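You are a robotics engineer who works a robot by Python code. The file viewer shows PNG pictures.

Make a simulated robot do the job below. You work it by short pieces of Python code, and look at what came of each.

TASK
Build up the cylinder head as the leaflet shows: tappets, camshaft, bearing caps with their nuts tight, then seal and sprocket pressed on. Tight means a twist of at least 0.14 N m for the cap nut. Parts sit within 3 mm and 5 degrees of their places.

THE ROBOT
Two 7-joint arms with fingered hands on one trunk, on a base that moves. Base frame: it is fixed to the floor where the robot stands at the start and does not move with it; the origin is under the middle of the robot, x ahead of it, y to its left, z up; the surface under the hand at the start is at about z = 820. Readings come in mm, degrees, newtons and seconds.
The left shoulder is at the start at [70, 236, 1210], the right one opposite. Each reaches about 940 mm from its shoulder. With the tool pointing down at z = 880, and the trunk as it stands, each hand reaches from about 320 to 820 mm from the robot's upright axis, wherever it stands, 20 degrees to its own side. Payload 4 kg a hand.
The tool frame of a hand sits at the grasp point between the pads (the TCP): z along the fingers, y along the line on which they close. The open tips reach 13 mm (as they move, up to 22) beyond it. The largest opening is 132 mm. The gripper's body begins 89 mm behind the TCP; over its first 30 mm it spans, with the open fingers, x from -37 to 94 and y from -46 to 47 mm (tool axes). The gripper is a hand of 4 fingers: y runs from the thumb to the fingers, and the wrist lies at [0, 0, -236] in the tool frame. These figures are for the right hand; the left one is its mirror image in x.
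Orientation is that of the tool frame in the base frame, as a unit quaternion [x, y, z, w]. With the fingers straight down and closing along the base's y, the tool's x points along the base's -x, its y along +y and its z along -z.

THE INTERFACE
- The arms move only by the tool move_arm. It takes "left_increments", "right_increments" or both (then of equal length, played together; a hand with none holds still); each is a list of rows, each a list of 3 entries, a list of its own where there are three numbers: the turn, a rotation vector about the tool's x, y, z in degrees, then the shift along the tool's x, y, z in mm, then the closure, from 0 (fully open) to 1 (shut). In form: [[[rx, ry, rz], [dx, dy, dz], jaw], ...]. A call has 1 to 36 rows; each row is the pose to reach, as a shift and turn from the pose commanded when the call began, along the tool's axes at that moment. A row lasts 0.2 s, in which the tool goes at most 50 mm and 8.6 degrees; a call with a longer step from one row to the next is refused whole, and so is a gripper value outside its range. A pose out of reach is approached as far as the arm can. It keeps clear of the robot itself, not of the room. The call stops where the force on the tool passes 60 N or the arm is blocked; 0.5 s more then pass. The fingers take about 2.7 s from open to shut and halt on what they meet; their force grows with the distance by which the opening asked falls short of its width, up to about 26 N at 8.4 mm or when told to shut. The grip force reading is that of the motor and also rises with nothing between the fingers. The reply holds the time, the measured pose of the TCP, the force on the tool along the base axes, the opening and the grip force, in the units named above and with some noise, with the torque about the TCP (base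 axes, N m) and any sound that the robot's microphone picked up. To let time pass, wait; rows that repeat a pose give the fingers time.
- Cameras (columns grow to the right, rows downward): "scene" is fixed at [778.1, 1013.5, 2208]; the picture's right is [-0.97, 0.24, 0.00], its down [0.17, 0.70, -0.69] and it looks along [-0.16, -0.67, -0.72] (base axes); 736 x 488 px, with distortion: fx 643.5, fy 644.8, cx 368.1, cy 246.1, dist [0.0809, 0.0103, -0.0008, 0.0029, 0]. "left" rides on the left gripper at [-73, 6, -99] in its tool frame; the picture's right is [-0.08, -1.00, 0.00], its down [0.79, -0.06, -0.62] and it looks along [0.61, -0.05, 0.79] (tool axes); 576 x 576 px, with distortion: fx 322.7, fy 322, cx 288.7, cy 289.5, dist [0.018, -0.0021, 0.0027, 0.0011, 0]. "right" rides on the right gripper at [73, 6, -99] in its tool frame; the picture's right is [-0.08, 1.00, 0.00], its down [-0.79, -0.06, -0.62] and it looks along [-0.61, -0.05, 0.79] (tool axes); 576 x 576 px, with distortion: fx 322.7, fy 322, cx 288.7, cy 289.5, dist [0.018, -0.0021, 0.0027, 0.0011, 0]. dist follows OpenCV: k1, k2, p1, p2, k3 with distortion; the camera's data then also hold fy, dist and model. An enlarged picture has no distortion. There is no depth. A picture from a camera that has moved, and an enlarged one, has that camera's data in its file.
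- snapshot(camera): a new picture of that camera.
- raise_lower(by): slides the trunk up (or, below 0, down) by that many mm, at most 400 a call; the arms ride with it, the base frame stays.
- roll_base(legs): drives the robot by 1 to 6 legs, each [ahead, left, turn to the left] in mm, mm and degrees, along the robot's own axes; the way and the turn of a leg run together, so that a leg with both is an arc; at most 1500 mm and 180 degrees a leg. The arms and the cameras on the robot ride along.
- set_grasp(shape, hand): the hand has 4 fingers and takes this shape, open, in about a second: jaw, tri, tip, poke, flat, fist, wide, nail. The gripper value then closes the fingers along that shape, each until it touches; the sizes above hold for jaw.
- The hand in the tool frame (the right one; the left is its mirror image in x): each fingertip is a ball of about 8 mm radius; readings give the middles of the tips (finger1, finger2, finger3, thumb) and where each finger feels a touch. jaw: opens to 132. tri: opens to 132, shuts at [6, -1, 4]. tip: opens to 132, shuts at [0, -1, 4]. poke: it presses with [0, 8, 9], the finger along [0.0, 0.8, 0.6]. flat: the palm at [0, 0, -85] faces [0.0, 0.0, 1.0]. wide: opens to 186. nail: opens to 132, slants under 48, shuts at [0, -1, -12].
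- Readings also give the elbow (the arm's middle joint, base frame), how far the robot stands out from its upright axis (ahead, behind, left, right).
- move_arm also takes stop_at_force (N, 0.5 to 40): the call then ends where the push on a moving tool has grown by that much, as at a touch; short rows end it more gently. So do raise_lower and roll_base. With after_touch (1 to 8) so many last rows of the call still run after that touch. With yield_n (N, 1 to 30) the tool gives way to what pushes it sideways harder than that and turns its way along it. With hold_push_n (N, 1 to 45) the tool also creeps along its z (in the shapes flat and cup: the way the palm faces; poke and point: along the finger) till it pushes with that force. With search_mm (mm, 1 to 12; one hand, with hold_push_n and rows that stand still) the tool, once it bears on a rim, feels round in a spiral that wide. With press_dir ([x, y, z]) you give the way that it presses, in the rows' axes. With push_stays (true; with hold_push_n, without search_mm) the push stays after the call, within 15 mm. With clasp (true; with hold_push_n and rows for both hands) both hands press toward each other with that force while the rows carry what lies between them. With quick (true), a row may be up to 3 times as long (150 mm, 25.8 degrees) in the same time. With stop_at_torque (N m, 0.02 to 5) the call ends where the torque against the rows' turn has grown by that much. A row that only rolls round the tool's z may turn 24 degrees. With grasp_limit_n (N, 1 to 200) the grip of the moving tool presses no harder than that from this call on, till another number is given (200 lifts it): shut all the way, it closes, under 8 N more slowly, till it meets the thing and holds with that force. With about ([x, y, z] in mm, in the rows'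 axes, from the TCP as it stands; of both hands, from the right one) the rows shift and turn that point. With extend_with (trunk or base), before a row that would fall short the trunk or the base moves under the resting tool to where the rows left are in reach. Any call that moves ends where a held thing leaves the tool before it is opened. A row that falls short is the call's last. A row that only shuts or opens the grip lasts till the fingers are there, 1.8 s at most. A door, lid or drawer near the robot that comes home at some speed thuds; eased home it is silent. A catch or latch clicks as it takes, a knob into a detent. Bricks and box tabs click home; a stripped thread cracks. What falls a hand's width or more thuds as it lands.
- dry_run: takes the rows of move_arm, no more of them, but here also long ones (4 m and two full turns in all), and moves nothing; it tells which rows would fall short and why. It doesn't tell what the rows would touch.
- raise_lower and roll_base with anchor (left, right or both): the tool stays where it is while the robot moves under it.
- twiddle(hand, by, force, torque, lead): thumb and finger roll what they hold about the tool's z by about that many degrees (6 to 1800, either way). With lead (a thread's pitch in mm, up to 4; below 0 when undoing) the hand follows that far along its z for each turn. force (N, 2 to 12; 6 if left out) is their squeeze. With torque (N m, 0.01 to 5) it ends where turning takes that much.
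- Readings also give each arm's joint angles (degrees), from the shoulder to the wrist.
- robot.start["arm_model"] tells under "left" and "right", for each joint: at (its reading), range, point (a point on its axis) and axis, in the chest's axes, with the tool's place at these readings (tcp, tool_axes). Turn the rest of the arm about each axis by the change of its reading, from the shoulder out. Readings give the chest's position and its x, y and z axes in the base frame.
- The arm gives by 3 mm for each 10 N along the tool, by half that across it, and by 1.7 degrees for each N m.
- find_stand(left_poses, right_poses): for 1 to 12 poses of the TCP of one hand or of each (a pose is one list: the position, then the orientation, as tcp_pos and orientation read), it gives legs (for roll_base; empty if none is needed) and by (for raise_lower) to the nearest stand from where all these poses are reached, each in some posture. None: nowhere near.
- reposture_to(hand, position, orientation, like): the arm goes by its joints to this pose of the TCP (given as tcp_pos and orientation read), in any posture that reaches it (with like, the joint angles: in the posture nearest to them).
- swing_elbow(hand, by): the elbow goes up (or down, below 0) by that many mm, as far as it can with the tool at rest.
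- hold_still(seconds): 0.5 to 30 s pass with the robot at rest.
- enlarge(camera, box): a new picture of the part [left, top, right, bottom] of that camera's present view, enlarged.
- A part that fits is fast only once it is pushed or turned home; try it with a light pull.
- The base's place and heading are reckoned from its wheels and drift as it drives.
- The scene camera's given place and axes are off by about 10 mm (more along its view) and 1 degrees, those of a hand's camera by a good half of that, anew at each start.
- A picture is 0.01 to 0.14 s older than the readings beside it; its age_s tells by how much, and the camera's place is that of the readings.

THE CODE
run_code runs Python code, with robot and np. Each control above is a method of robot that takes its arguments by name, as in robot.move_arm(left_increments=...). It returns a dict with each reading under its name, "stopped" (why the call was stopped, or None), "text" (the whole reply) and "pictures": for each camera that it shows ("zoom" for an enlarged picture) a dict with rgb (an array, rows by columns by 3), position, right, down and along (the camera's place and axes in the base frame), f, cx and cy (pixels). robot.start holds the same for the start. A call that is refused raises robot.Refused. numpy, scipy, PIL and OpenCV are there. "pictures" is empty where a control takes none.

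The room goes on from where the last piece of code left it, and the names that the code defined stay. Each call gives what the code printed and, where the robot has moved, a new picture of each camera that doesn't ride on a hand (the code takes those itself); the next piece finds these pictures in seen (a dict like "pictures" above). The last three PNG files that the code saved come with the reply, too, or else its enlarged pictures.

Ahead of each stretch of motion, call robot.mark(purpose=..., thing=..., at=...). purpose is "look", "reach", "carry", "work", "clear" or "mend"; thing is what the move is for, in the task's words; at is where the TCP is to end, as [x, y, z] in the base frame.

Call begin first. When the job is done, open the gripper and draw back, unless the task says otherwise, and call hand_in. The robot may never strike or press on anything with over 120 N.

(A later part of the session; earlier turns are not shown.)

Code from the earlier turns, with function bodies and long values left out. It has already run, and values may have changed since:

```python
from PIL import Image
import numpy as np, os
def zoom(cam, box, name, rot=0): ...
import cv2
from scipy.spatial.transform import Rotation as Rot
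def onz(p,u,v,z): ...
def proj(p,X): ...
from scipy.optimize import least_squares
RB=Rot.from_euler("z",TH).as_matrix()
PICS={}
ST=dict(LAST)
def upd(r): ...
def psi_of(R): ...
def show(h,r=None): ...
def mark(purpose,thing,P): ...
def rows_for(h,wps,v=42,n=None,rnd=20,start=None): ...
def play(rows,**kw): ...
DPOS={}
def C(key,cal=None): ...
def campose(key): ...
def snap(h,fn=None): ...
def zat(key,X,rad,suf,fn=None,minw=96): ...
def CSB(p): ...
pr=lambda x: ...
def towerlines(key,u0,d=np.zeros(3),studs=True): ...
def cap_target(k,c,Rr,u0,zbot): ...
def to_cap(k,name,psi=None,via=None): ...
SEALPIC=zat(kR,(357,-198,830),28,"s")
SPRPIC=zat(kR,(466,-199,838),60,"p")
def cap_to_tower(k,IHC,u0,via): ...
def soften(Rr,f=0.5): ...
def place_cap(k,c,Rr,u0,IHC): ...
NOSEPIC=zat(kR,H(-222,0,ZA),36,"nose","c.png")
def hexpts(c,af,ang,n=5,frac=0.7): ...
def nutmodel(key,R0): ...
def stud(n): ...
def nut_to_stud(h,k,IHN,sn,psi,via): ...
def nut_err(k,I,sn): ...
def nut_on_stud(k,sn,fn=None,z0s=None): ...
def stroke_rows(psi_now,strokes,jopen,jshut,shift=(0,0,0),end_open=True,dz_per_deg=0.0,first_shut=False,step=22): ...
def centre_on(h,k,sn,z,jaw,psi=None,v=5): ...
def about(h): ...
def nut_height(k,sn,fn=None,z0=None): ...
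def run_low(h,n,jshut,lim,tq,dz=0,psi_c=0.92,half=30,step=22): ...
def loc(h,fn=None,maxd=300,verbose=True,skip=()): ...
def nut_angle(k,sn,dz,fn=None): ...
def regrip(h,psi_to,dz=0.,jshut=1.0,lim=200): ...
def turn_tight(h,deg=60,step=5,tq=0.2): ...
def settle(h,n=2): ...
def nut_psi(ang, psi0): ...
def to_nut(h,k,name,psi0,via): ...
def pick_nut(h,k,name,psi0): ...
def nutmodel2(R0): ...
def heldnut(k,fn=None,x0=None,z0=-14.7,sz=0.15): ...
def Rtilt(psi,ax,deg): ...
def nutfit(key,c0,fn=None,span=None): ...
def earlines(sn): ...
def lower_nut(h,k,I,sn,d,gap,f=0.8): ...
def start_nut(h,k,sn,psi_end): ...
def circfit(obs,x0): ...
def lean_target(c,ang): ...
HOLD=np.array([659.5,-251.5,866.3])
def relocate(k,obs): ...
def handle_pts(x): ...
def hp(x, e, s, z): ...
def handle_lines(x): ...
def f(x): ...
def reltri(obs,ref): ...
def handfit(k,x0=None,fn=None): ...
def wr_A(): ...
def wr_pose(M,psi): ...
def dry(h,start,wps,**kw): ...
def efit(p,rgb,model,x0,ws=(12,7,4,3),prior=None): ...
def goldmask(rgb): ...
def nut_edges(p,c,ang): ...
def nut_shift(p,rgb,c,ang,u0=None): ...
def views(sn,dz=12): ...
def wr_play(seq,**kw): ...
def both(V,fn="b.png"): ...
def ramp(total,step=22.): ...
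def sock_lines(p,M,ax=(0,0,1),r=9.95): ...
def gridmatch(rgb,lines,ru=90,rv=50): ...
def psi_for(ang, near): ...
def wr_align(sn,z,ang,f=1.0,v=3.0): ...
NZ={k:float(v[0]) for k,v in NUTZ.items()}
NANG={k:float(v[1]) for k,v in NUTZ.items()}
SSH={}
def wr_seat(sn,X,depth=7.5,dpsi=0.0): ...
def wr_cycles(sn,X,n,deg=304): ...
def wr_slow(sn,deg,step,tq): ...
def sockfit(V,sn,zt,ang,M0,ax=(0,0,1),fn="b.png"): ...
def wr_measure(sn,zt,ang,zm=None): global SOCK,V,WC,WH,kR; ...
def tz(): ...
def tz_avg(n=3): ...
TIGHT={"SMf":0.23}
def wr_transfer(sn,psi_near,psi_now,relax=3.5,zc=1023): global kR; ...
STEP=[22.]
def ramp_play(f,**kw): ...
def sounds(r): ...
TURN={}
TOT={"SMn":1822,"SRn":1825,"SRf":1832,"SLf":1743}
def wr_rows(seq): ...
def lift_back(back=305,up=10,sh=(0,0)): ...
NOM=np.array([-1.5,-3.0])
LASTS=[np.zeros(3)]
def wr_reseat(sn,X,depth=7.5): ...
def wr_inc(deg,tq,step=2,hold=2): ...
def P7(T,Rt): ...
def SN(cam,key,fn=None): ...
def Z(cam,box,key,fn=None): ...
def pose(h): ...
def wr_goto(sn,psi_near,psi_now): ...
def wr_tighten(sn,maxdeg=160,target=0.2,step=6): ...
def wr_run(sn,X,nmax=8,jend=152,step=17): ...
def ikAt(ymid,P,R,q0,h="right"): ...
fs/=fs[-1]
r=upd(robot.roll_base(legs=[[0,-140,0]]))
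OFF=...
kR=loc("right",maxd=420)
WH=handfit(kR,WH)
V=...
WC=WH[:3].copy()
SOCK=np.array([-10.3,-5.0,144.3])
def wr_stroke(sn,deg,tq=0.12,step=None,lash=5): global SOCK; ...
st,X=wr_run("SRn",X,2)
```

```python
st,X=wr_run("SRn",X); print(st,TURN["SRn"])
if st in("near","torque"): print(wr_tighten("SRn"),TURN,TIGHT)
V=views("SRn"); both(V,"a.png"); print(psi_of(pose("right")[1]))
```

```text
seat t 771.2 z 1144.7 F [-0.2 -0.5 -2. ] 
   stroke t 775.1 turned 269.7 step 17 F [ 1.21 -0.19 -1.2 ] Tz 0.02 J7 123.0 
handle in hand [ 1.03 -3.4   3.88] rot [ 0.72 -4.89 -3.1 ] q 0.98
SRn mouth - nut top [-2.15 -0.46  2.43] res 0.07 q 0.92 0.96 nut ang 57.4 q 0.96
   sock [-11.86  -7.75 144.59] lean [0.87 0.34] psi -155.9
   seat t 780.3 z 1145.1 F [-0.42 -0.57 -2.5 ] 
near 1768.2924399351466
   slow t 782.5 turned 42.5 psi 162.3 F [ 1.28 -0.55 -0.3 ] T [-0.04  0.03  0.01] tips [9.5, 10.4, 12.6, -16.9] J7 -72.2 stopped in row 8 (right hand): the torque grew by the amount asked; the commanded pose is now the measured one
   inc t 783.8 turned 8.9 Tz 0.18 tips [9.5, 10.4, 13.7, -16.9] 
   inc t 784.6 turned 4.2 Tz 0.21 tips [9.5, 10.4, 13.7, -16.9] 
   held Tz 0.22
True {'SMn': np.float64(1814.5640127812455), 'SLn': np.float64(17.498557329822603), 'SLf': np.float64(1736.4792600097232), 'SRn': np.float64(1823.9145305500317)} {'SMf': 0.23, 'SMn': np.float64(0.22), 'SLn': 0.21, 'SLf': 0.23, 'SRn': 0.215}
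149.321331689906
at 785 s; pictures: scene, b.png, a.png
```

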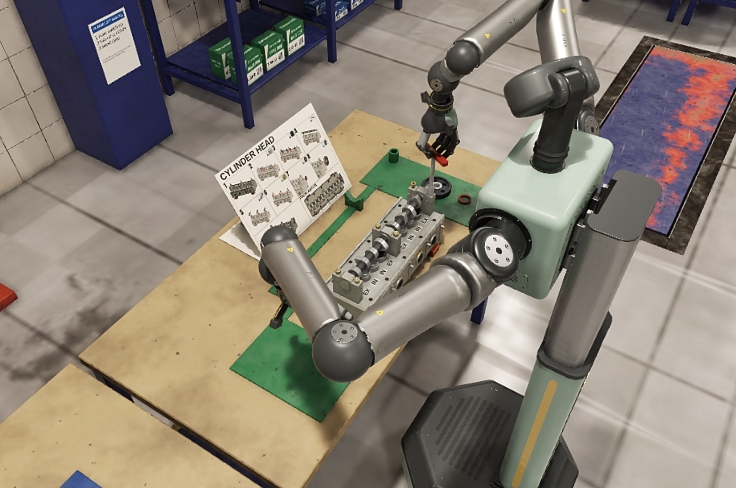

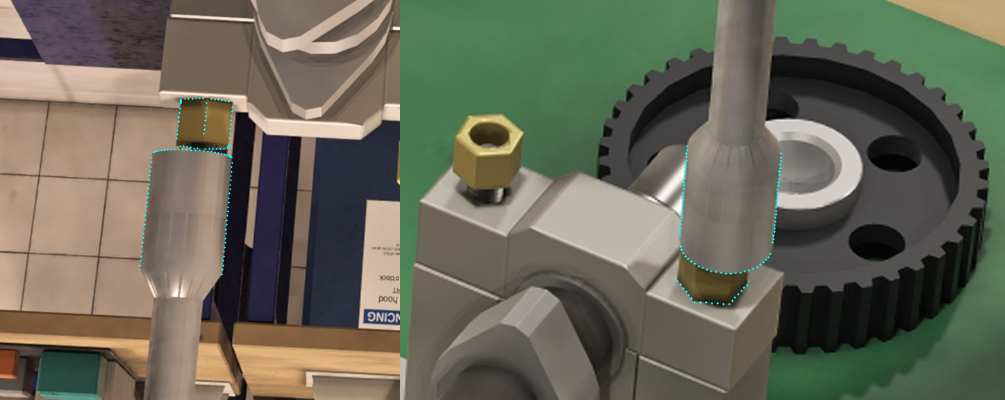

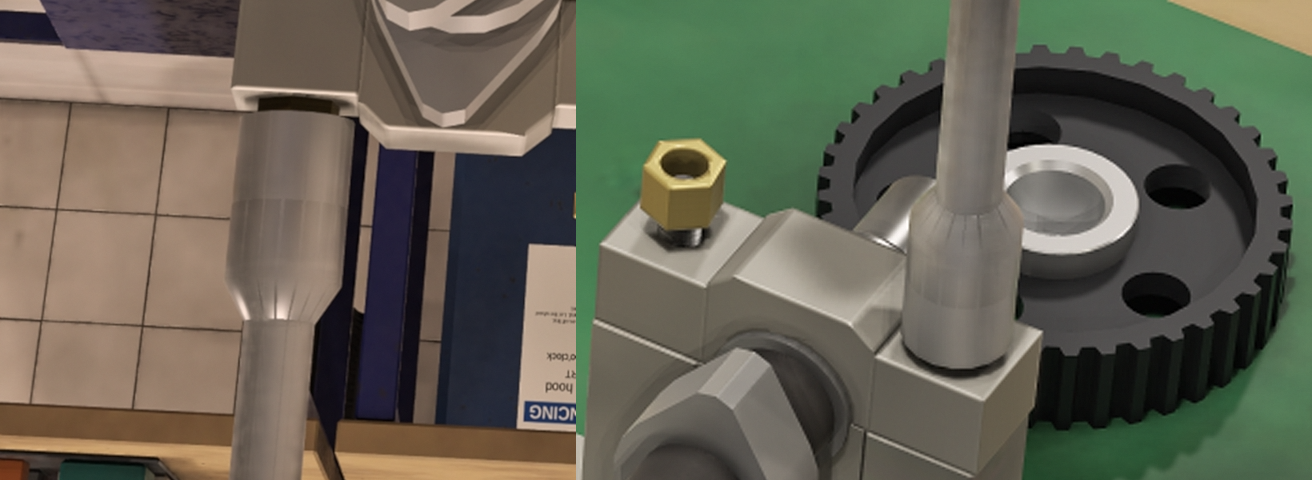

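```python
r=wr_transfer("SRf",217,149); X=wr_measure("SRf",NZ["SRf"],NANG["SRf"])
st,X=wr_run("SRf",X,5,jend=150); print(st,TURN["SRf"])
```

```text
transfer t 788.4 J [145.8, 40.4, -125.3, 125.3, -67.4, 30.4, -135.9]
handle in hand [ 0.95 -3.54  4.14] rot [ 1.76 -5.38 -2.97] q 0.95
SRf mouth - nut top [-0.38  0.33  4.25] res 0.21 q 0.99 1.00 nut ang 9.5 q 0.85
   sock [-12.46  -8.64 144.68] lean [ 0.33 -0.1 ] psi -143.6
   seat t 789.8 z 1158.1 F [-0.71  0.27 -0.7 ] STOP
Traceback (most recent call last):
  File "code223", line 2, in <module>
    st,X=wr_run("SRf",X,5,jend=150); print(st,TURN["SRf"])
                                              ~~~~^^^^^^^
KeyError: 'SRf'
at 790 s; pictures: scene, b.png
```

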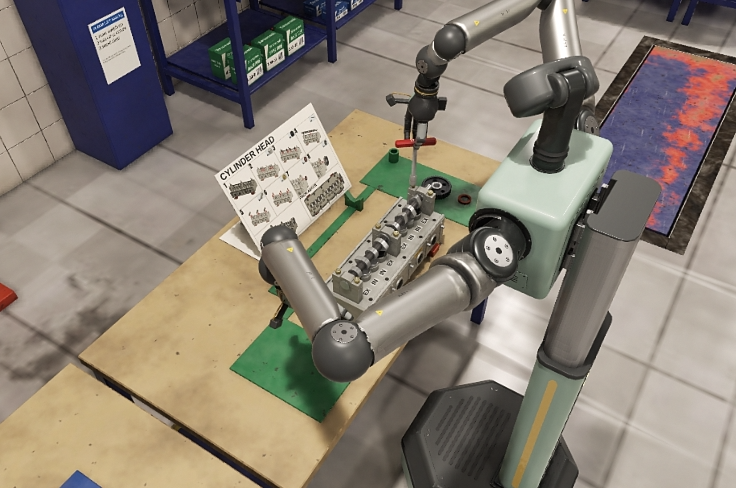

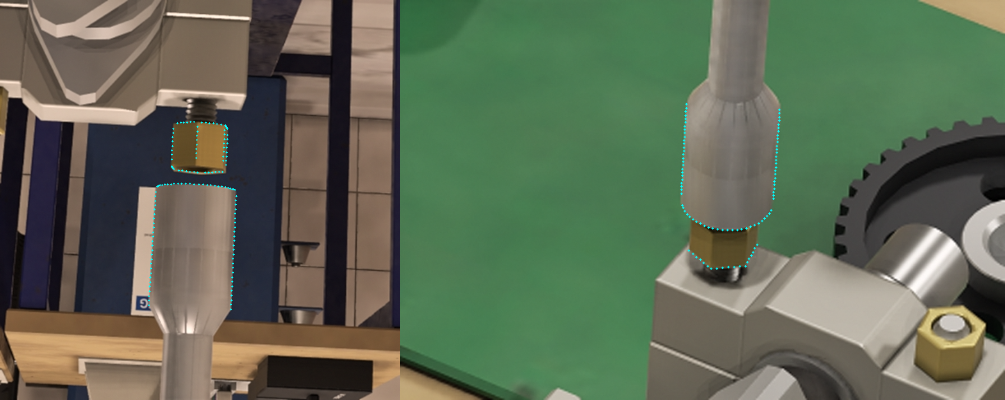

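```python
X=wr_measure("SRf",NZ["SRf"],NANG["SRf"]); both(V,"a.png"); print(psi_for(NANG["SRf"],217))
```

```text
handle in hand [ 0.91 -3.59  4.14] rot [ 2.18 -5.55 -2.93] q 0.96
SRf mouth - nut top [0.45 2.04 0.21] res 0.78 q 1.00 1.00 nut ang 9.4 q 0.72
   sock [-12.3   -9.79 144.03] lean [ 0.62 -0.45] psi -143.2
216.78631608453347
at 790 s; pictures: b.png, a.png
```

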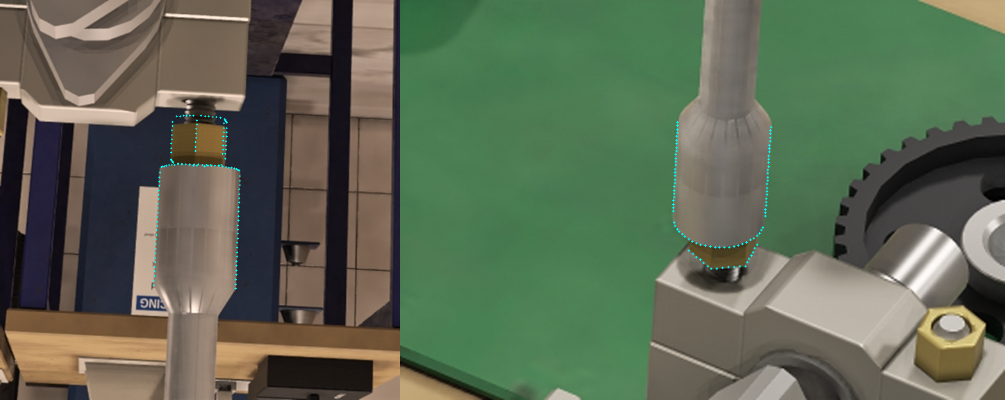

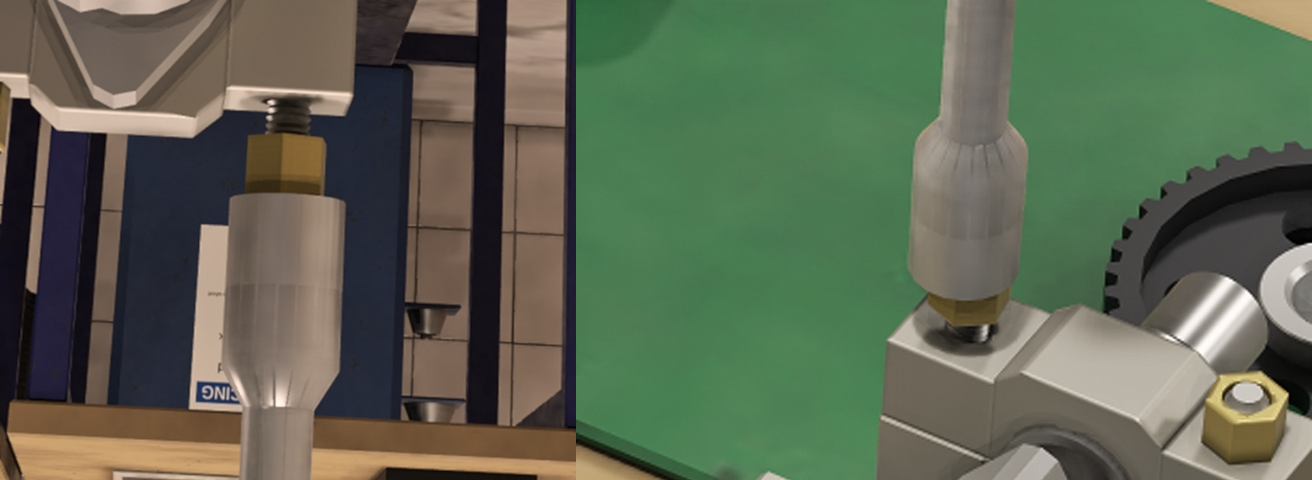

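```python
l=np.array([-0.4,-1.7,0])
r=wr_play([(0,l*.3+[0,0,.9]),(0,l+[0,0,.9]),(0,l+[0,0,.3]),(0,l+[0,0,-1.2]),(0,l+[0,0,-3]),(0,l+[0,0,-5.2]),(0,l+[0,0,-7.2])],stop_at_force=3.0); show("right",r)
if not r["stopped"]:
    room=(150-ST["right_joint angles"][6])*1.03
    r,done=wr_stroke("SRf",min(room,312),step=17)
    if not r["stopped"]:
        lift_back(305,9.7,sh=(0.8,0)); X=wr_measure("SRf",NZ["SRf"],NANG["SRf"])
```

```text
right t 791.5 P [ 445.71    0.81 1151.4 ] psi -143.2 z [0.094, 0.029, -0.995] F [-0.44  0.98 -0.7 ] T [ 0.04 -0.01 -0.02] gap 12.7 grip 25.5 stopped: None
   tips [[22.3, 9.5, 4.3], [0.3, 10.5, 3.6], [-23.4, 12.6, 4.8], [0.0, -16.9, 3.4]] q [144.5, 40.8, -125.7, 125.8, -66.9, 28.7, -136.3]
   > right_touch: [[23.5, 5.5, 4.6], [-0.1, 5.7, 4.0], [-22.7, 6.8, 3.6], [0.6, -12.0, 4.0]]
   > right joints allow a turn about the tool's z of: [310.0, -40.0]
   stroke t 795.7 turned 295.1 step 17 F [-0.63 -0.65 -2.  ] Tz 0.01 J7 153.9 
handle in hand [ 0.9  -3.59  4.18] rot [ 1.45 -5.63 -2.63] q 0.98
SRf mouth - nut top [-0.64 -1.56  1.79] res 0.30 q 1.00 1.00 nut ang 20.0 q 0.90
   sock [-12.68  -8.34 144.29] lean [0.33 0.69] psi -133.1
at 800 s; pictures: scene, b.png
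```

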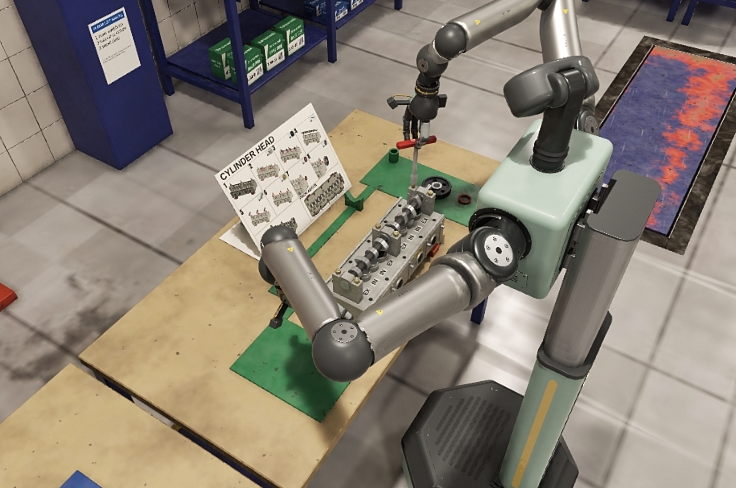

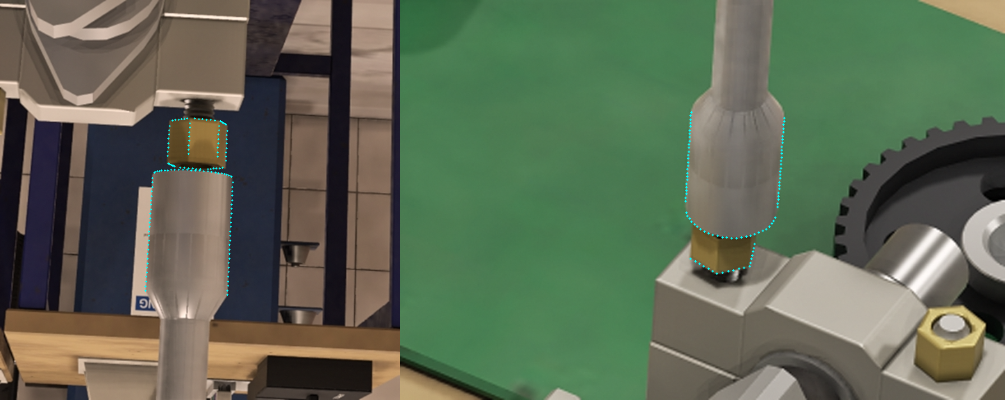

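```python
def wr_run(sn,X,nmax=8,jend=152,step=17,back_last=245):
    for i in range(nmax):
        if not wr_reseat(sn,X,7.2): return "reseat",X
        room=(jend-ST["right_joint angles"][6])*1.045; rem=TOT[sn]-TURN.get(sn,0)
        if rem+12<room:
            if rem>120:
                r,done=wr_stroke(sn,rem-75,step=step)
                if r["stopped"]: return "torque",X
            return "near",X
        r,done=wr_stroke(sn,min(room,318,rem-45),step=step)
        if r["stopped"]: return "torque",X
        rem=TOT[sn]-TURN[sn]; lift_back(305 if rem>75 else back_last,9.7,sh=(0.9,0.3)); X=wr_measure(sn,NZ[sn],NANG[sn])
    return "more",X
st,X=wr_run("SRf",X,8,jend=150,back_last=125); print(st,TURN["SRf"])
if st in("near","torque"): print(wr_tighten("SRf"),TURN,TIGHT)
V=views("SRf"); both(V,"a.png"); print(psi_of(pose("right")[1]))
```

```text
seat t 801.2 z 1151.6 F [ 0.57 -0.27 -1.3 ] 
   stroke t 805.5 turned 310.1 step 17 F [ 0.09 -1.34  0.  ] Tz 0.00 J7 158.5 
handle in hand [ 0.95 -3.59  4.12] rot [ 1.08 -4.96 -2.75] q 0.97
SRf mouth - nut top [ 0.71 -0.03  2.78] res 0.26 q 0.97 0.99 nut ang 15.2 q 0.85
   sock [-11.5   -7.64 144.7 ] lean [0.35 0.15] psi -137.7
   seat t 811.1 z 1147.7 F [ 0.36 -0.63 -3.  ] 
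   stroke t 815.2 turned 305.4 step 17 F [ 0.21  0.07 -1.6 ] Tz 0.02 J7 159.0 
handle in hand [ 1.01 -3.55  4.11] rot [ 1.11 -4.96 -2.59] q 0.96
SRf mouth - nut top [-1.9  -0.31  2.22] res 0.11 q 0.97 0.99 nut ang 15.1 q 0.88
   sock [-11.58  -8.17 144.76] lean [1.42 0.36] psi -137.7
   seat t 820.8 z 1149.6 F [-0.28 -0.   -1.8 ] 
   stroke t 825.1 turned 306.2 step 17 F [-0.79  0.48 -1.8 ] Tz 0.00 J7 158.4 
handle in hand [ 0.95 -3.58  4.25] rot [ 1.2  -4.97 -2.52] q 0.97
SRf mouth - nut top [-0.16 -0.03  2.75] res 0.15 q 1.00 1.00 nut ang 13.8 q 0.87
   sock [-11.2   -7.59 144.86] lean [0.68 0.21] psi -138.4
   seat t 830.5 z 1146.4 F [-0.15  0.28 -1.7 ] 
   stroke t 834.7 turned 304.5 step 17 F [ 0.22 -0.35 -1.2 ] Tz 0.02 J7 158.9 
handle in hand [ 0.83 -3.64  4.55] rot [ 1.83 -5.55 -2.29] q 0.99
SRf mouth - nut top [-1.89 -0.88  2.03] res 0.20 q 0.91 1.00 nut ang 14.7 q 0.85
   sock [-12.17  -8.35 144.83] lean [1.33 0.49] psi -137.6
   seat t 840.4 z 1146.2 F [-0.57  0.13 -2.5 ] 
   stroke t 844.4 turned 284.7 step 17 F [-0.84 -0.3  -1.6 ] Tz 0.02 J7 137.0 
handle in hand [ 0.82 -3.62  4.54] rot [ 1.25 -5.1  -2.9 ] q 1.00
SRf mouth - nut top [0.13 0.96 2.66] res 0.40 q 0.99 0.95 nut ang 34.7 q 0.82
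   sock [-10.2   -9.25 144.4 ] lean [0.08 0.34] psi 62.3
   seat t 848.4 z 1145.9 F [-0.42 -0.15 -1.8 ] 
near 1775.9765353438374
   slow t 850.6 turned 42.7 psi 19.4 F [-0.27 -0.85 -0.7 ] T [-0.    0.01  0.03] tips [10.3, 10.5, 13.1, -16.9] J7 56.5 stopped in row 8 (right hand): the torque grew by the amount asked; the commanded pose is now the measured one
   inc t 851.7 turned 9.2 Tz 0.18 tips [9.4, 10.5, 13.1, -16.9] 
   inc t 852.7 turned 3.8 Tz 0.22 tips [9.4, 10.5, 13.8, -16.9] 
   held Tz 0.23
True {'SMn': np.float64(1814.5640127812455), 'SLn': np.float64(17.498557329822603), 'SLf': np.float64(1736.4792600097232), 'SRn': np.float64(1823.9145305500317), 'SRf': np.float64(1831.6941841130592)} {'SMf': 0.23, 'SMn': np.float64(0.22), 'SLn': 0.21, 'SLf': 0.23, 'SRn': 0.215, 'SRf': 0.225}
6.379694742825982
at 853 s; pictures: scene, b.png, a.png
```

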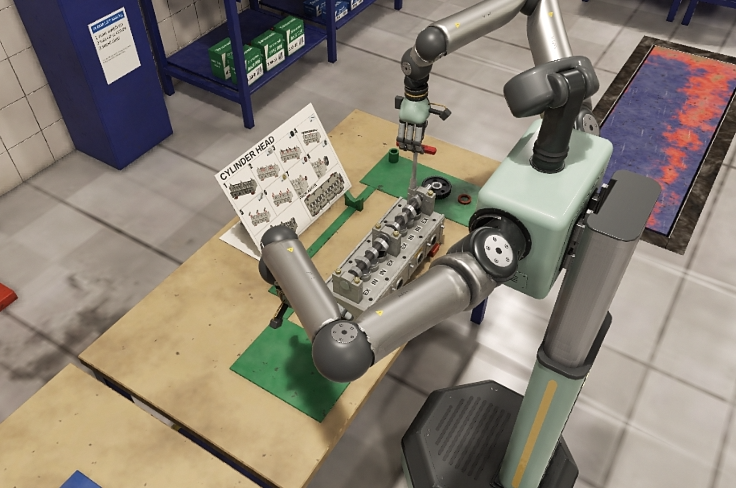

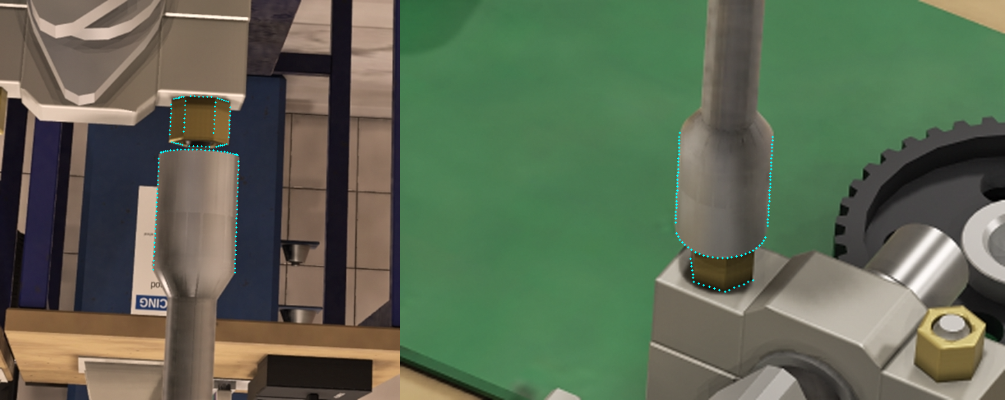

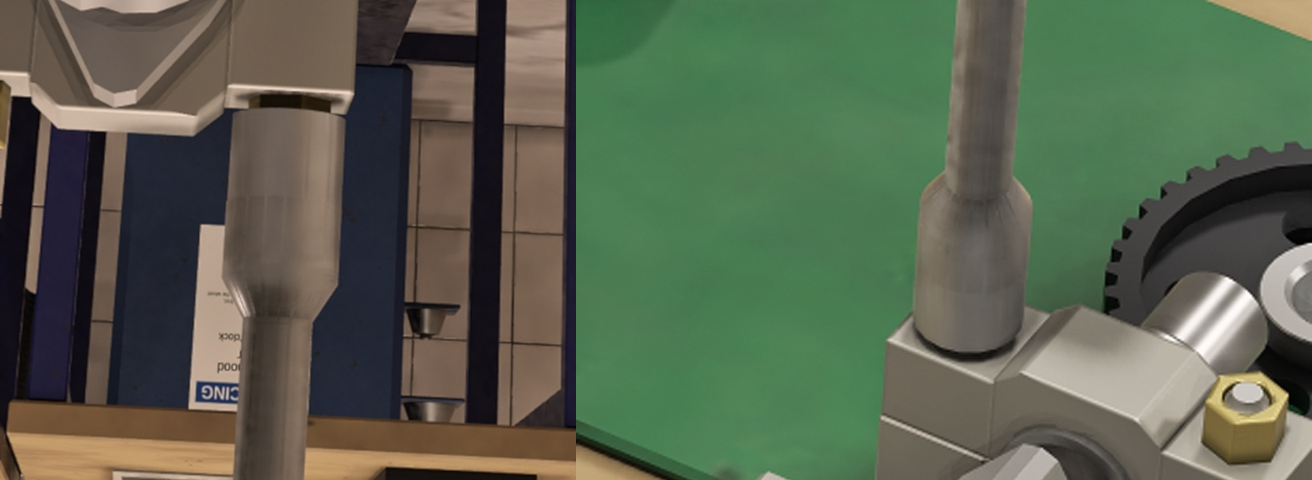

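```python
SOCK=np.array([-11.5,-8.8,144.7]); WH[5]=np.radians(-2.9)
kR=loc("right",maxd=420,verbose=False); P,R=campose(kR); M0=P+R@SOCK; a,_=wr_A()
T,Rt=wr_pose(HOLD+[0,0,11],-2.0); mark("carry","T-wrench",T-[0,0,52]); R1=R@Rot.from_rotvec(-a*np.radians(3.5)).as_matrix()
S=lambda M,R_:np.array(M,float)-R_@SOCK
wps=[(S(M0+[0,0,26],R1),R1,1),(S((545,-110,1005),Rt),Rt,1),(S(HOLD+[-3,3,50],Rt),Rt,1),(T,Rt,1)]
rows=rows_for("right",wps,40,rnd=14,start=(P,R)); rows=[[(-a*3.5).tolist(),[0,0,0],1.0],[(-a*3.5).tolist(),(R.T@[0,0,4.]).tolist(),1.0]]+[[ (-a*3.5).tolist(),r_[1],1.0] if i<1 else r_ for i,r_ in enumerate(rows)]
print(np.round([np.r_[r_[0],R@r_[1]] for r_ in rows[:6]],1)); print(robot.dry_run(right_increments=rows)["text"][:300])
```

```text
[[  0.3   0.1  -3.5   0.    0.    0. ]
 [  0.3   0.1  -3.5   0.    0.    4. ]
 [  0.3   0.1  -3.5  -0.1  -0.   12.8]
 [  0.2   0.2  -2.6   6.9  -8.2  24.4]
 [ -0.    0.3  -0.   29.4 -34.2  20.2]
 [ -0.3   0.5   2.7  53.3 -61.7  15.5]]
right hand would fall short: row 14, 15, 16 (row 14: joint 3, 5 at its end (1 is at the shoulder); short by 18.0 mm and 0.0 degrees; another posture of the arm reaches the last pose; with extend_with the robot looks for a place from which the rows are in reach)
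right fingertips at the last pose, as
at 853 s; pictures: scene, 2111_zoom.png, 2112_zoom.png, 2113_zoom.png
```

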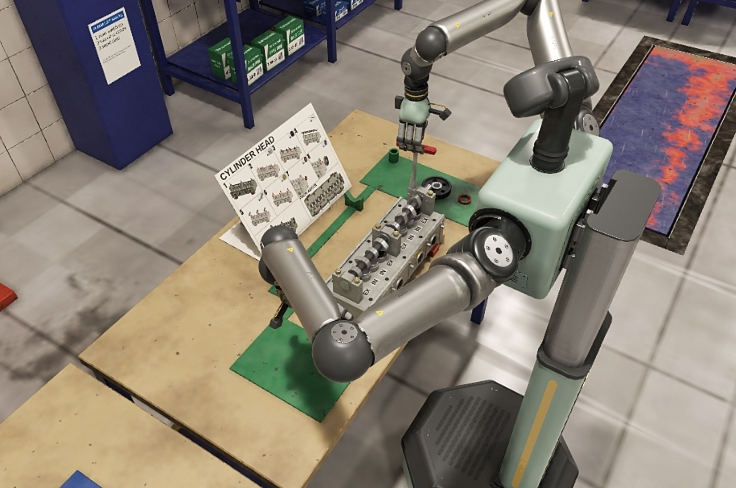

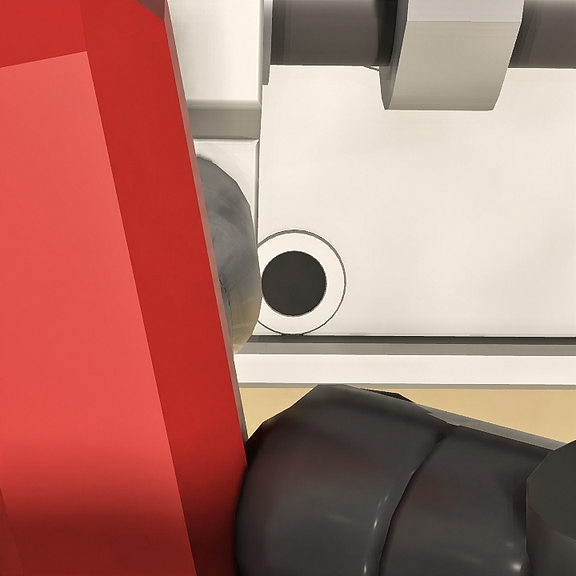

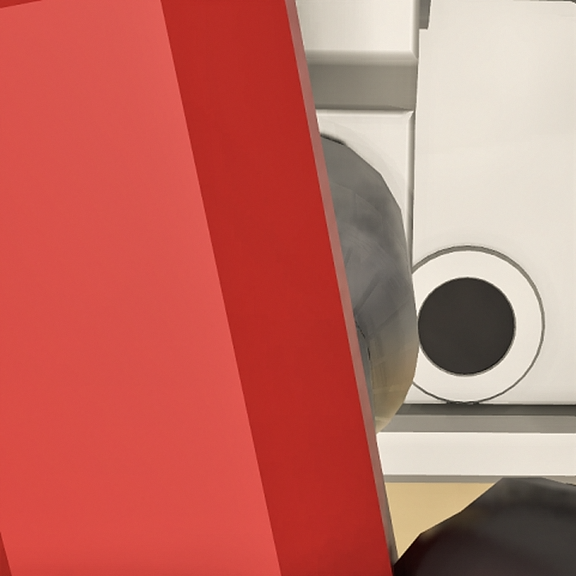

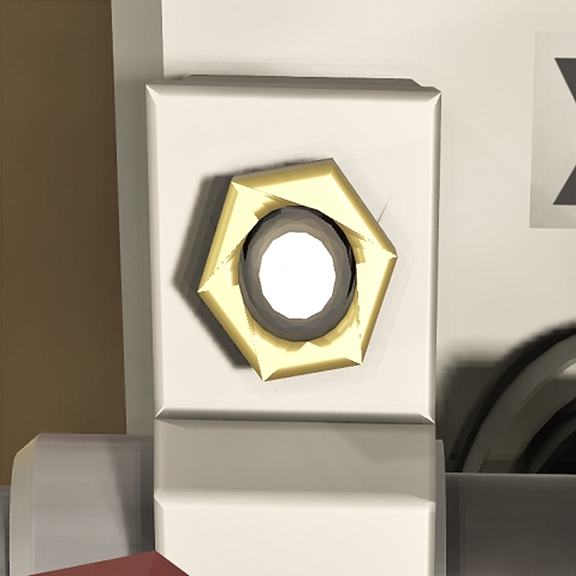

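```python
def plan_back(lean,dz=0,zv=32):
    Rt=Rot.from_euler("y",-lean,degrees=True).as_matrix()@wr_pose(HOLD,-2.0)[1]; D=np.array([0,0,dz])
    wps=[(S(M0+[0,0,26],R1),R1,1),(S((545,-110,1000),Rt)-D,Rt,1),(S(HOLD+[-12,12,zv],Rt)-D,Rt,1),(S(HOLD+[0,0,10],Rt)-D,Rt,1)]
    rows=rows_for("right",wps,40,rnd=14,start=(P,R)); rows=[[(-a*3.5).tolist(),[0,0,0],1.0],[(-a*3.5).tolist(),(R.T@[0,0,4.]).tolist(),1.0]]+[[ (-a*3.5).tolist(),r_[1],1.0] if i<1 else r_ for i,r_ in enumerate(rows)]
    return rows,Rt
for lean,dz in ((0,0),(1.5,0),(2.5,0),(0,50),(0,90)):
    rows,Rt=plan_back(lean,dz); print(lean,dz,np.round(Rt[:,2],3),robot.dry_run(right_increments=rows)["text"][:140].replace("\n"," "))
```

```text
0 0 [-0.09  0.04 -0.99] right hand would fall short: row 14, 15 (row 14: joint 3 at its end (1 is at the shoulder); short by 7.0 mm and 0.0 degrees; another posture
1.5 0 [-0.06  0.04 -1.  ] every row is in reach right fingertips at the last pose, as now bent (base frame): [[272.0, -621.0, 1019.0], [288.0, -637.0, 1018.0], [305.0
2.5 0 [-0.04  0.04 -1.  ] every row is in reach right fingertips at the last pose, as now bent (base frame): [[270.0, -619.0, 1019.0], [286.0, -636.0, 1018.0], [304.0
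0 50 [-0.09  0.04 -0.99] right hand would fall short: row 16 (row 16: joint 3 at its end (1 is at the shoulder); short by 5.0 mm and 0.0 degrees; another posture of 
0 90 [-0.09  0.04 -0.99] every row is in reach right fingertips at the last pose, as now bent (base frame): [[274.0, -623.0, 930.0], [290.0, -640.0, 928.0], [308.0,
at 853 s; pictures: scene
```

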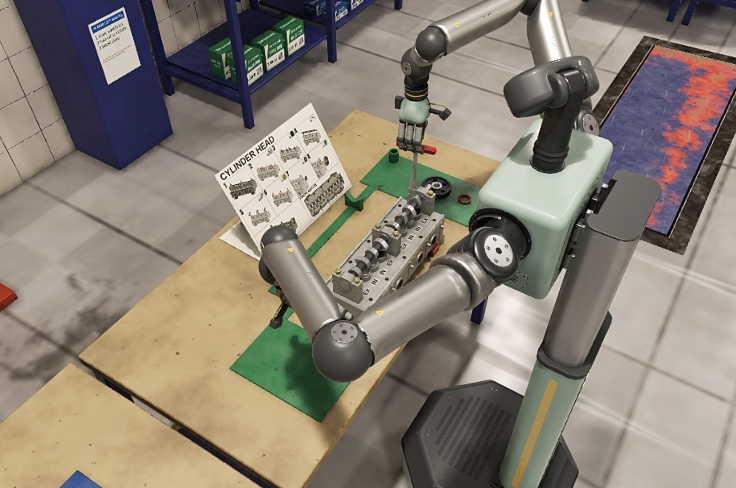

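```python
rows,Rt=plan_back(2.2); r=play({"right":rows}); show("right",r); sounds(r)
kR=snap("right","r.png"); kL=snap("left"); kk=zat(kL,HOLD+[0,0,12],30,"w","b.png",minw=56); W=zoom("scene",[380,137,410,162],"c.png")
```

```text
right t 857.3 P [ 655.43 -250.75 1021.4 ] psi -1.9 z [-0.054, 0.038, -0.998] F [ 0.14  0.14 -1.  ] T [ 0.04 -0.02  0.01] gap 13.4 grip 25.9 stopped: None
   tips [[23.5, 10.0, 4.9], [0.3, 10.5, 3.6], [-23.9, 13.7, 3.8], [0.1, -16.9, 4.0]] q [108.4, 28.6, -145.4, 43.4, -70.5, 46.8, 16.5]
   > right_touch: [[22.8, 5.5, 4.3], [0.0, 5.6, 3.5], [-23.2, 6.2, 4.3], [-0.3, -12.1, 3.6]]
   > right joints allow a turn about the tool's z of: [170.0, -190.0]
at 857 s; pictures: scene, r.png, b.png, c.png
```

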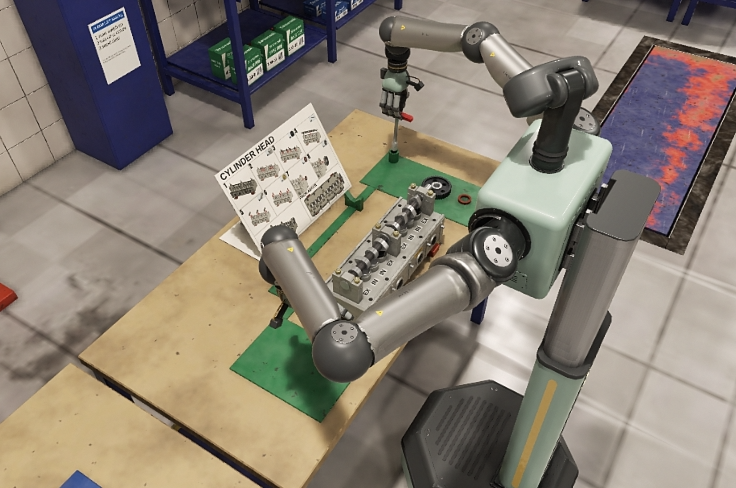

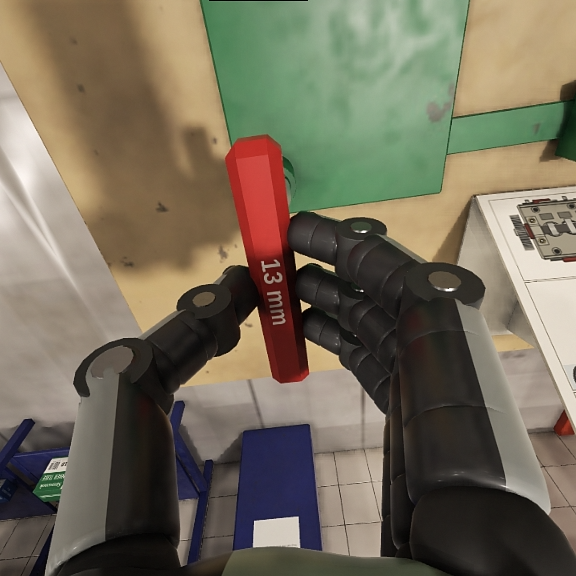

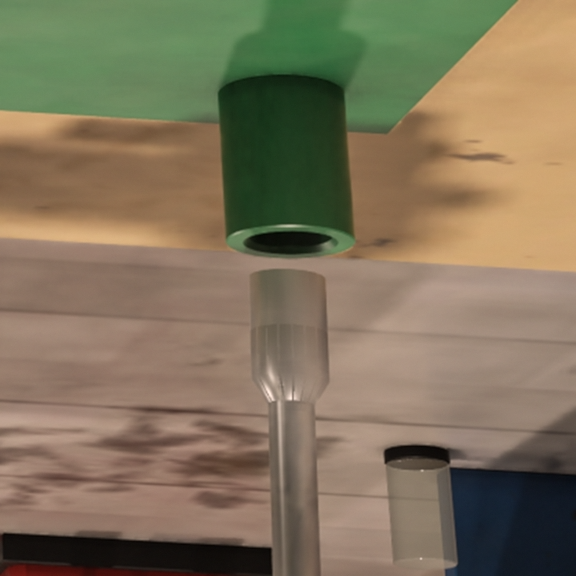

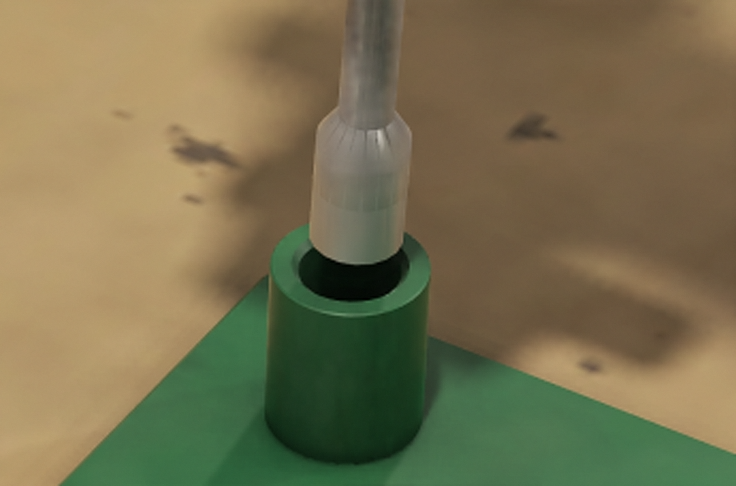

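```python
X=reltri([(C(kk),(288,279),(290.5,241),1),(CSB(W),(356.5,234),(350,267),1)],HOLD); e=X-HOLD; print(e)
l=np.r_[-e[:2],0]; g=e[2]; cw=np.radians(np.array([0,0.8,0]))
r=wr_play([(0,l*.7+[0,0,-g*.4]),(0,l+[0,0,-g+2]),(0,l+[0,0,-g-2]),(0,l+[0,0,-g-7])]+[(0,l+[0.02*(z-7)*.7,0,-g-z],cw*min(1,(z-7)/20)) for z in (12,17,22,27,32,36,39,41.5,43.5)],stop_at_force=3.0); show("right",r)
kL=snap("left"); kk=zat(kL,np.array([659,-251,915.]),90,"w","b.png")
```

```text
[-1.55  0.54 10.  ]
right t 860.4 P [ 659.75 -250.61  972.3 ] psi -1.8 z [-0.064, 0.041, -0.997] F [ 0.14  0.   -0.6 ] T [ 0.   -0.01  0.  ] gap 13.8 grip 26.3 stopped: stopped in row 13 (right hand): the force on the tool changed by as much as was asked; the commanded pose now lies on the row's line, as far along as the tool got
   tips [[22.3, 10.8, 6.0], [-0.3, 11.4, 3.7], [-23.9, 13.7, 3.8], [-0.2, -17.1, 2.9]] q [99.5, 26.6, -141.6, 34.4, -70.8, 46.2, 12.9]
   > right_touch: [[23.3, 4.9, 4.5], [0.2, 5.8, 3.9], [-23.4, 6.8, 3.8], [-0.1, -12.4, 5.0]]
   > right joints allow a turn about the tool's z of: [170.0, -190.0]
   > stopped in row 13 (right hand): the force on the tool changed by as much as was asked; the commanded pose now lies on the row's line, as far along as the tool got
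at 860 s; pictures: scene, b.png
```

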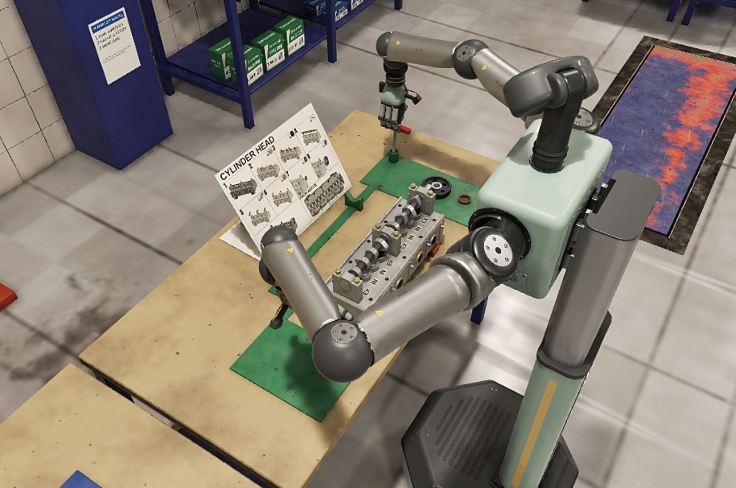

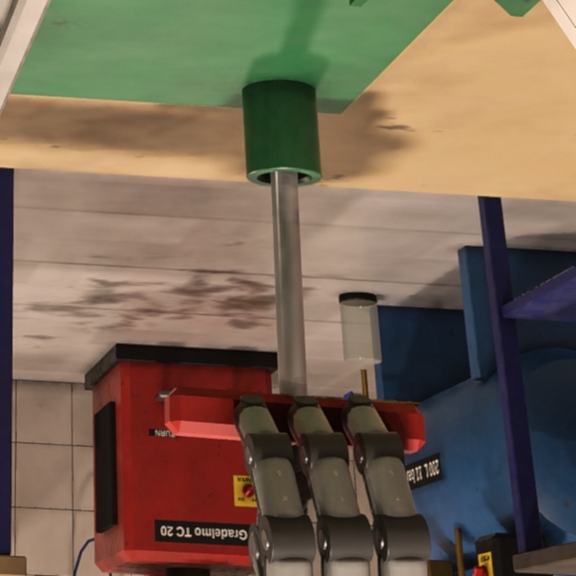

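```python
print(SEALPIC,SPRPIC,NOSEPIC)
def keys(x): return x if isinstance(x,(list,tuple)) else [x]
ims=[np.asarray(PICS[k]["rgb"]).astype(np.uint8) for k in keys(SEALPIC)+keys(SPRPIC) if k in PICS]
Image.fromarray(np.hstack([cv2.resize(i,(576,576)) for i in ims][:3])).save("a.png")
u,v=proj(CSB(seen["scene"]),np.array([357,-198,830.]))[0]; print(u,v); WS=zoom("scene",[int(u-15),int(v-11),int(u+17),int(v+10)],"b.png")
```

```text
R22s R22p R30nose
464.598624092918 201.3868507562769
at 860 s; pictures: a.png, b.png
```

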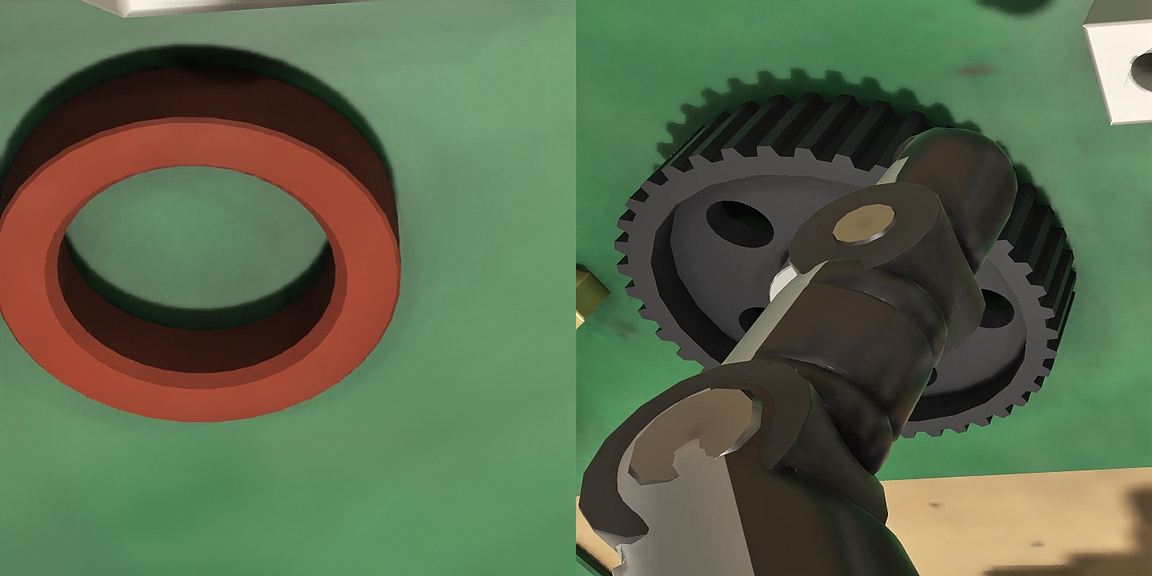

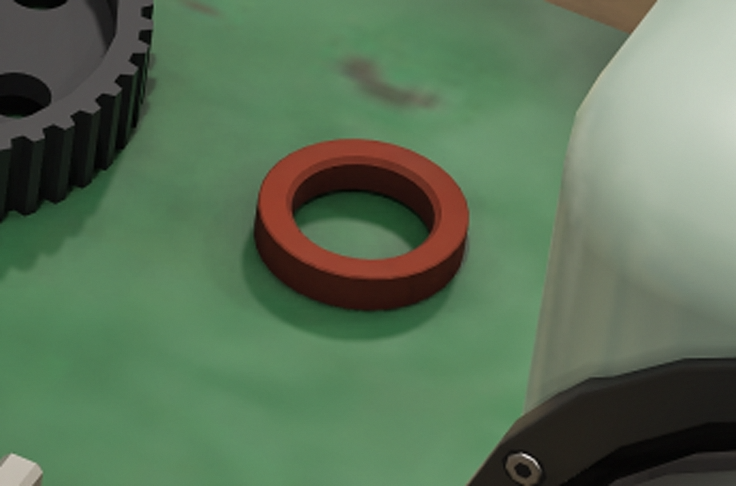

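```python
k="R22s"; p=C(k); print(p["position"])
def circ_on(k,pts,z,x0):
    X=np.array([onz(C(k),u,v,z) for u,v in pts]); s=least_squares(lambda x:np.hypot(X[:,0]-x[0],X[:,1]-x[1])-x[2],x0); return s.x,np.abs(s.fun).max()
def circ_z(k,pts,c,r,z0):
    s=least_squares(lambda z:[np.hypot(*(onz(C(k),u,v,z[0])[:2]-c[:2]))-r for u,v in pts],[z0]); return s.x[0],np.abs(s.fun).max()
top=[(190,117),(100,131),(30,176),(290,137),(360,185),(400,255),(390,325),(330,392),(200,422),(80,400),(15,335)]
for zt in (832.7,):
    c,e=circ_on(k,top,zt,[357,-198,20]); print("outer",c,e)
    ci,e=circ_on(k,[(190,165),(100,187),(44,265),(90,360),(200,388),(300,358),(347,270),(290,188)],zt,[357,-198,15]); print("chamfer rim",ci,e)
    print("outer bottom z",circ_z(k,[(200,63),(120,74),(60,103),(300,90),(360,140)],c,c[2],825))
    for ri in (ci[2]-1,ci[2]-1.2): print(ri,"bore top z",circ_z(k,[(200,372),(110,352),(59,280),(290,345),(334,275)],c,ri,831),"bore bottom z",circ_z(k,[(200,329),(130,315),(85,280),(270,312),(315,270)],c,ri,825))
im=np.asarray(PICS[k]["rgb"]).astype(np.float32); Image.fromarray((255*(im/255)**.55).astype(np.uint8)).resize((900,900),Image.BICUBIC).save("a.png")
im=np.asarray(PICS["R35hub"]["rgb"]).astype(np.float32); Image.fromarray((255*(im/255)**.7).astype(np.uint8)).save("b.png")
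im=np.asarray(PICS["R35spr"]["rgb"]).astype(np.float32); Image.fromarray((255*(im/255)**.7).astype(np.uint8)).save("c.png")
```

```text
[ 347.66 -335.84  980.57]
outer [ 366.47 -202.22   21.19] 0.5703106828715185
chamfer rim [ 366.58 -202.09   15.63] 0.42656410685805035
outer bottom z (np.float64(824.0752263033477), np.float64(0.6468985306294996))
14.633624108934631 bore top z (np.float64(831.2526520782851), np.float64(0.405665800530965)) bore bottom z (np.float64(824.2990213426106), np.float64(0.8287962018144501))
14.433624108934632 bore top z (np.float64(831.506615522782), np.float64(0.39373294169116413)) bore bottom z (np.float64(824.5606422479602), np.float64(0.734445340523278))
at 860 s; pictures: a.png, b.png, c.png
```

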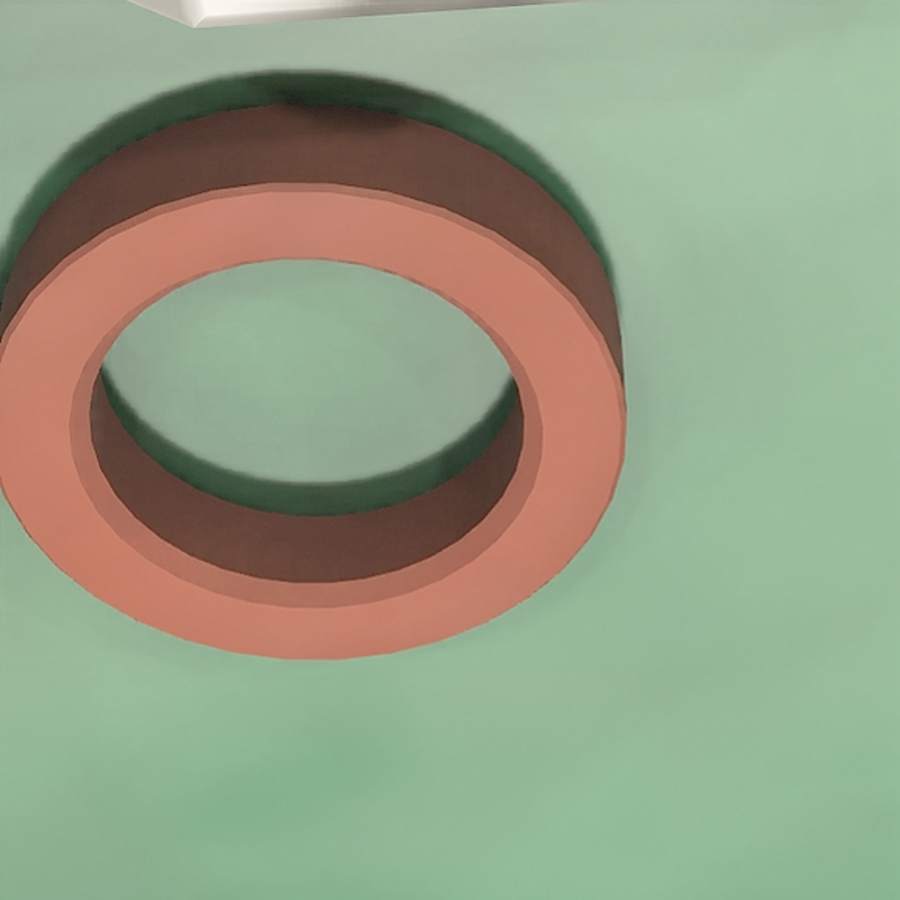

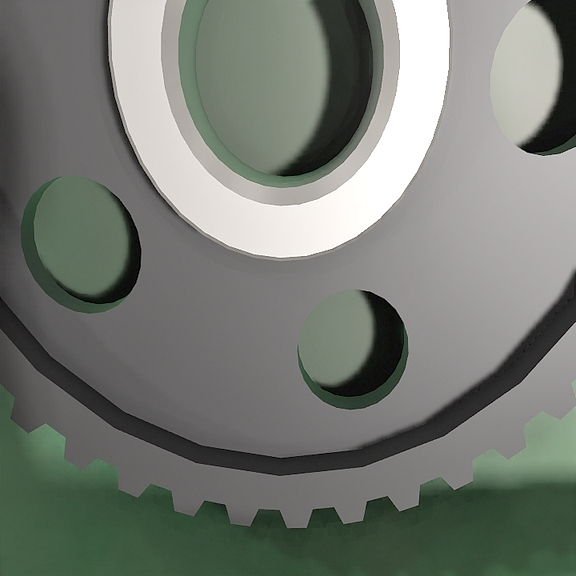

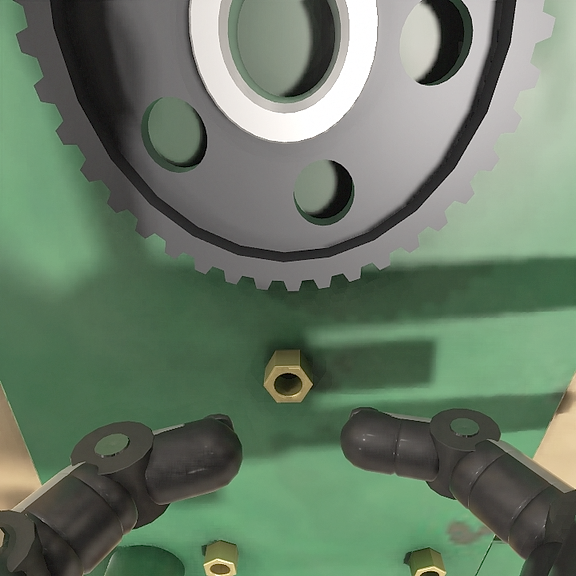

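```python
p=C("R22s"); rgb=PICS["R22s"]["rgb"]; az=np.degrees(np.arctan2(p["position"][1]+202,p["position"][0]-366))
def arc(c,r,z,a0,a1,n=30): t=np.radians(az+np.linspace(a0,a1,n)); return np.c_[c[0]+r*np.cos(t),c[1]+r*np.sin(t),np.full(n,z)]
def sm(x):
    c=x[:2]; zt,ro,co,ri,ci,zbi=x[2:8]; zbo=824.7
    return [proj(p,l) for l in (arc(c,ro,zt-co,-70,70),arc(c,ro-co,zt,-50,50),arc(c,ro-co,zt,130,230),arc(c,ri+ci,zt,-50,50),arc(c,ri+ci,zt,90,270),arc(c,ri,zt-ci,100,260),arc(c,ri,zbi,125,235),arc(c,ro,zbo,-60,-20,12),arc(c,ro,zbo,20,60,12))]
x,q=efit(p,rgb,sm,[366.4,-202.4,833.5,21.1,.5,14.4,1.2,825.2],ws=(6,4,3,2)); print(x,q)
im=np.asarray(rgb).astype(np.float32); im=(255*(im/255)**.6).astype(np.uint8); im=cv2.resize(im,(1152,1152),interpolation=cv2.INTER_CUBIC)
for l in sm(x):
    for uu,vv in l: cv2.circle(im,(int(round(uu*2+.5)),int(round(vv*2+.5))),1,(0,255,255),-1)
Image.fromarray(im[60:900,:860]).save("a.png")
for nm,X_ in (("step7",None),): pass
print([k for k in PICS if "leaf" in k.lower() or k.startswith("LF")][:20])
```

```text
[ 366.44 -202.66  833.34   21.07    0.43   14.23    1.19  825.53] 0.9914529914529915
[]
at 860 s; pictures: a.png
```

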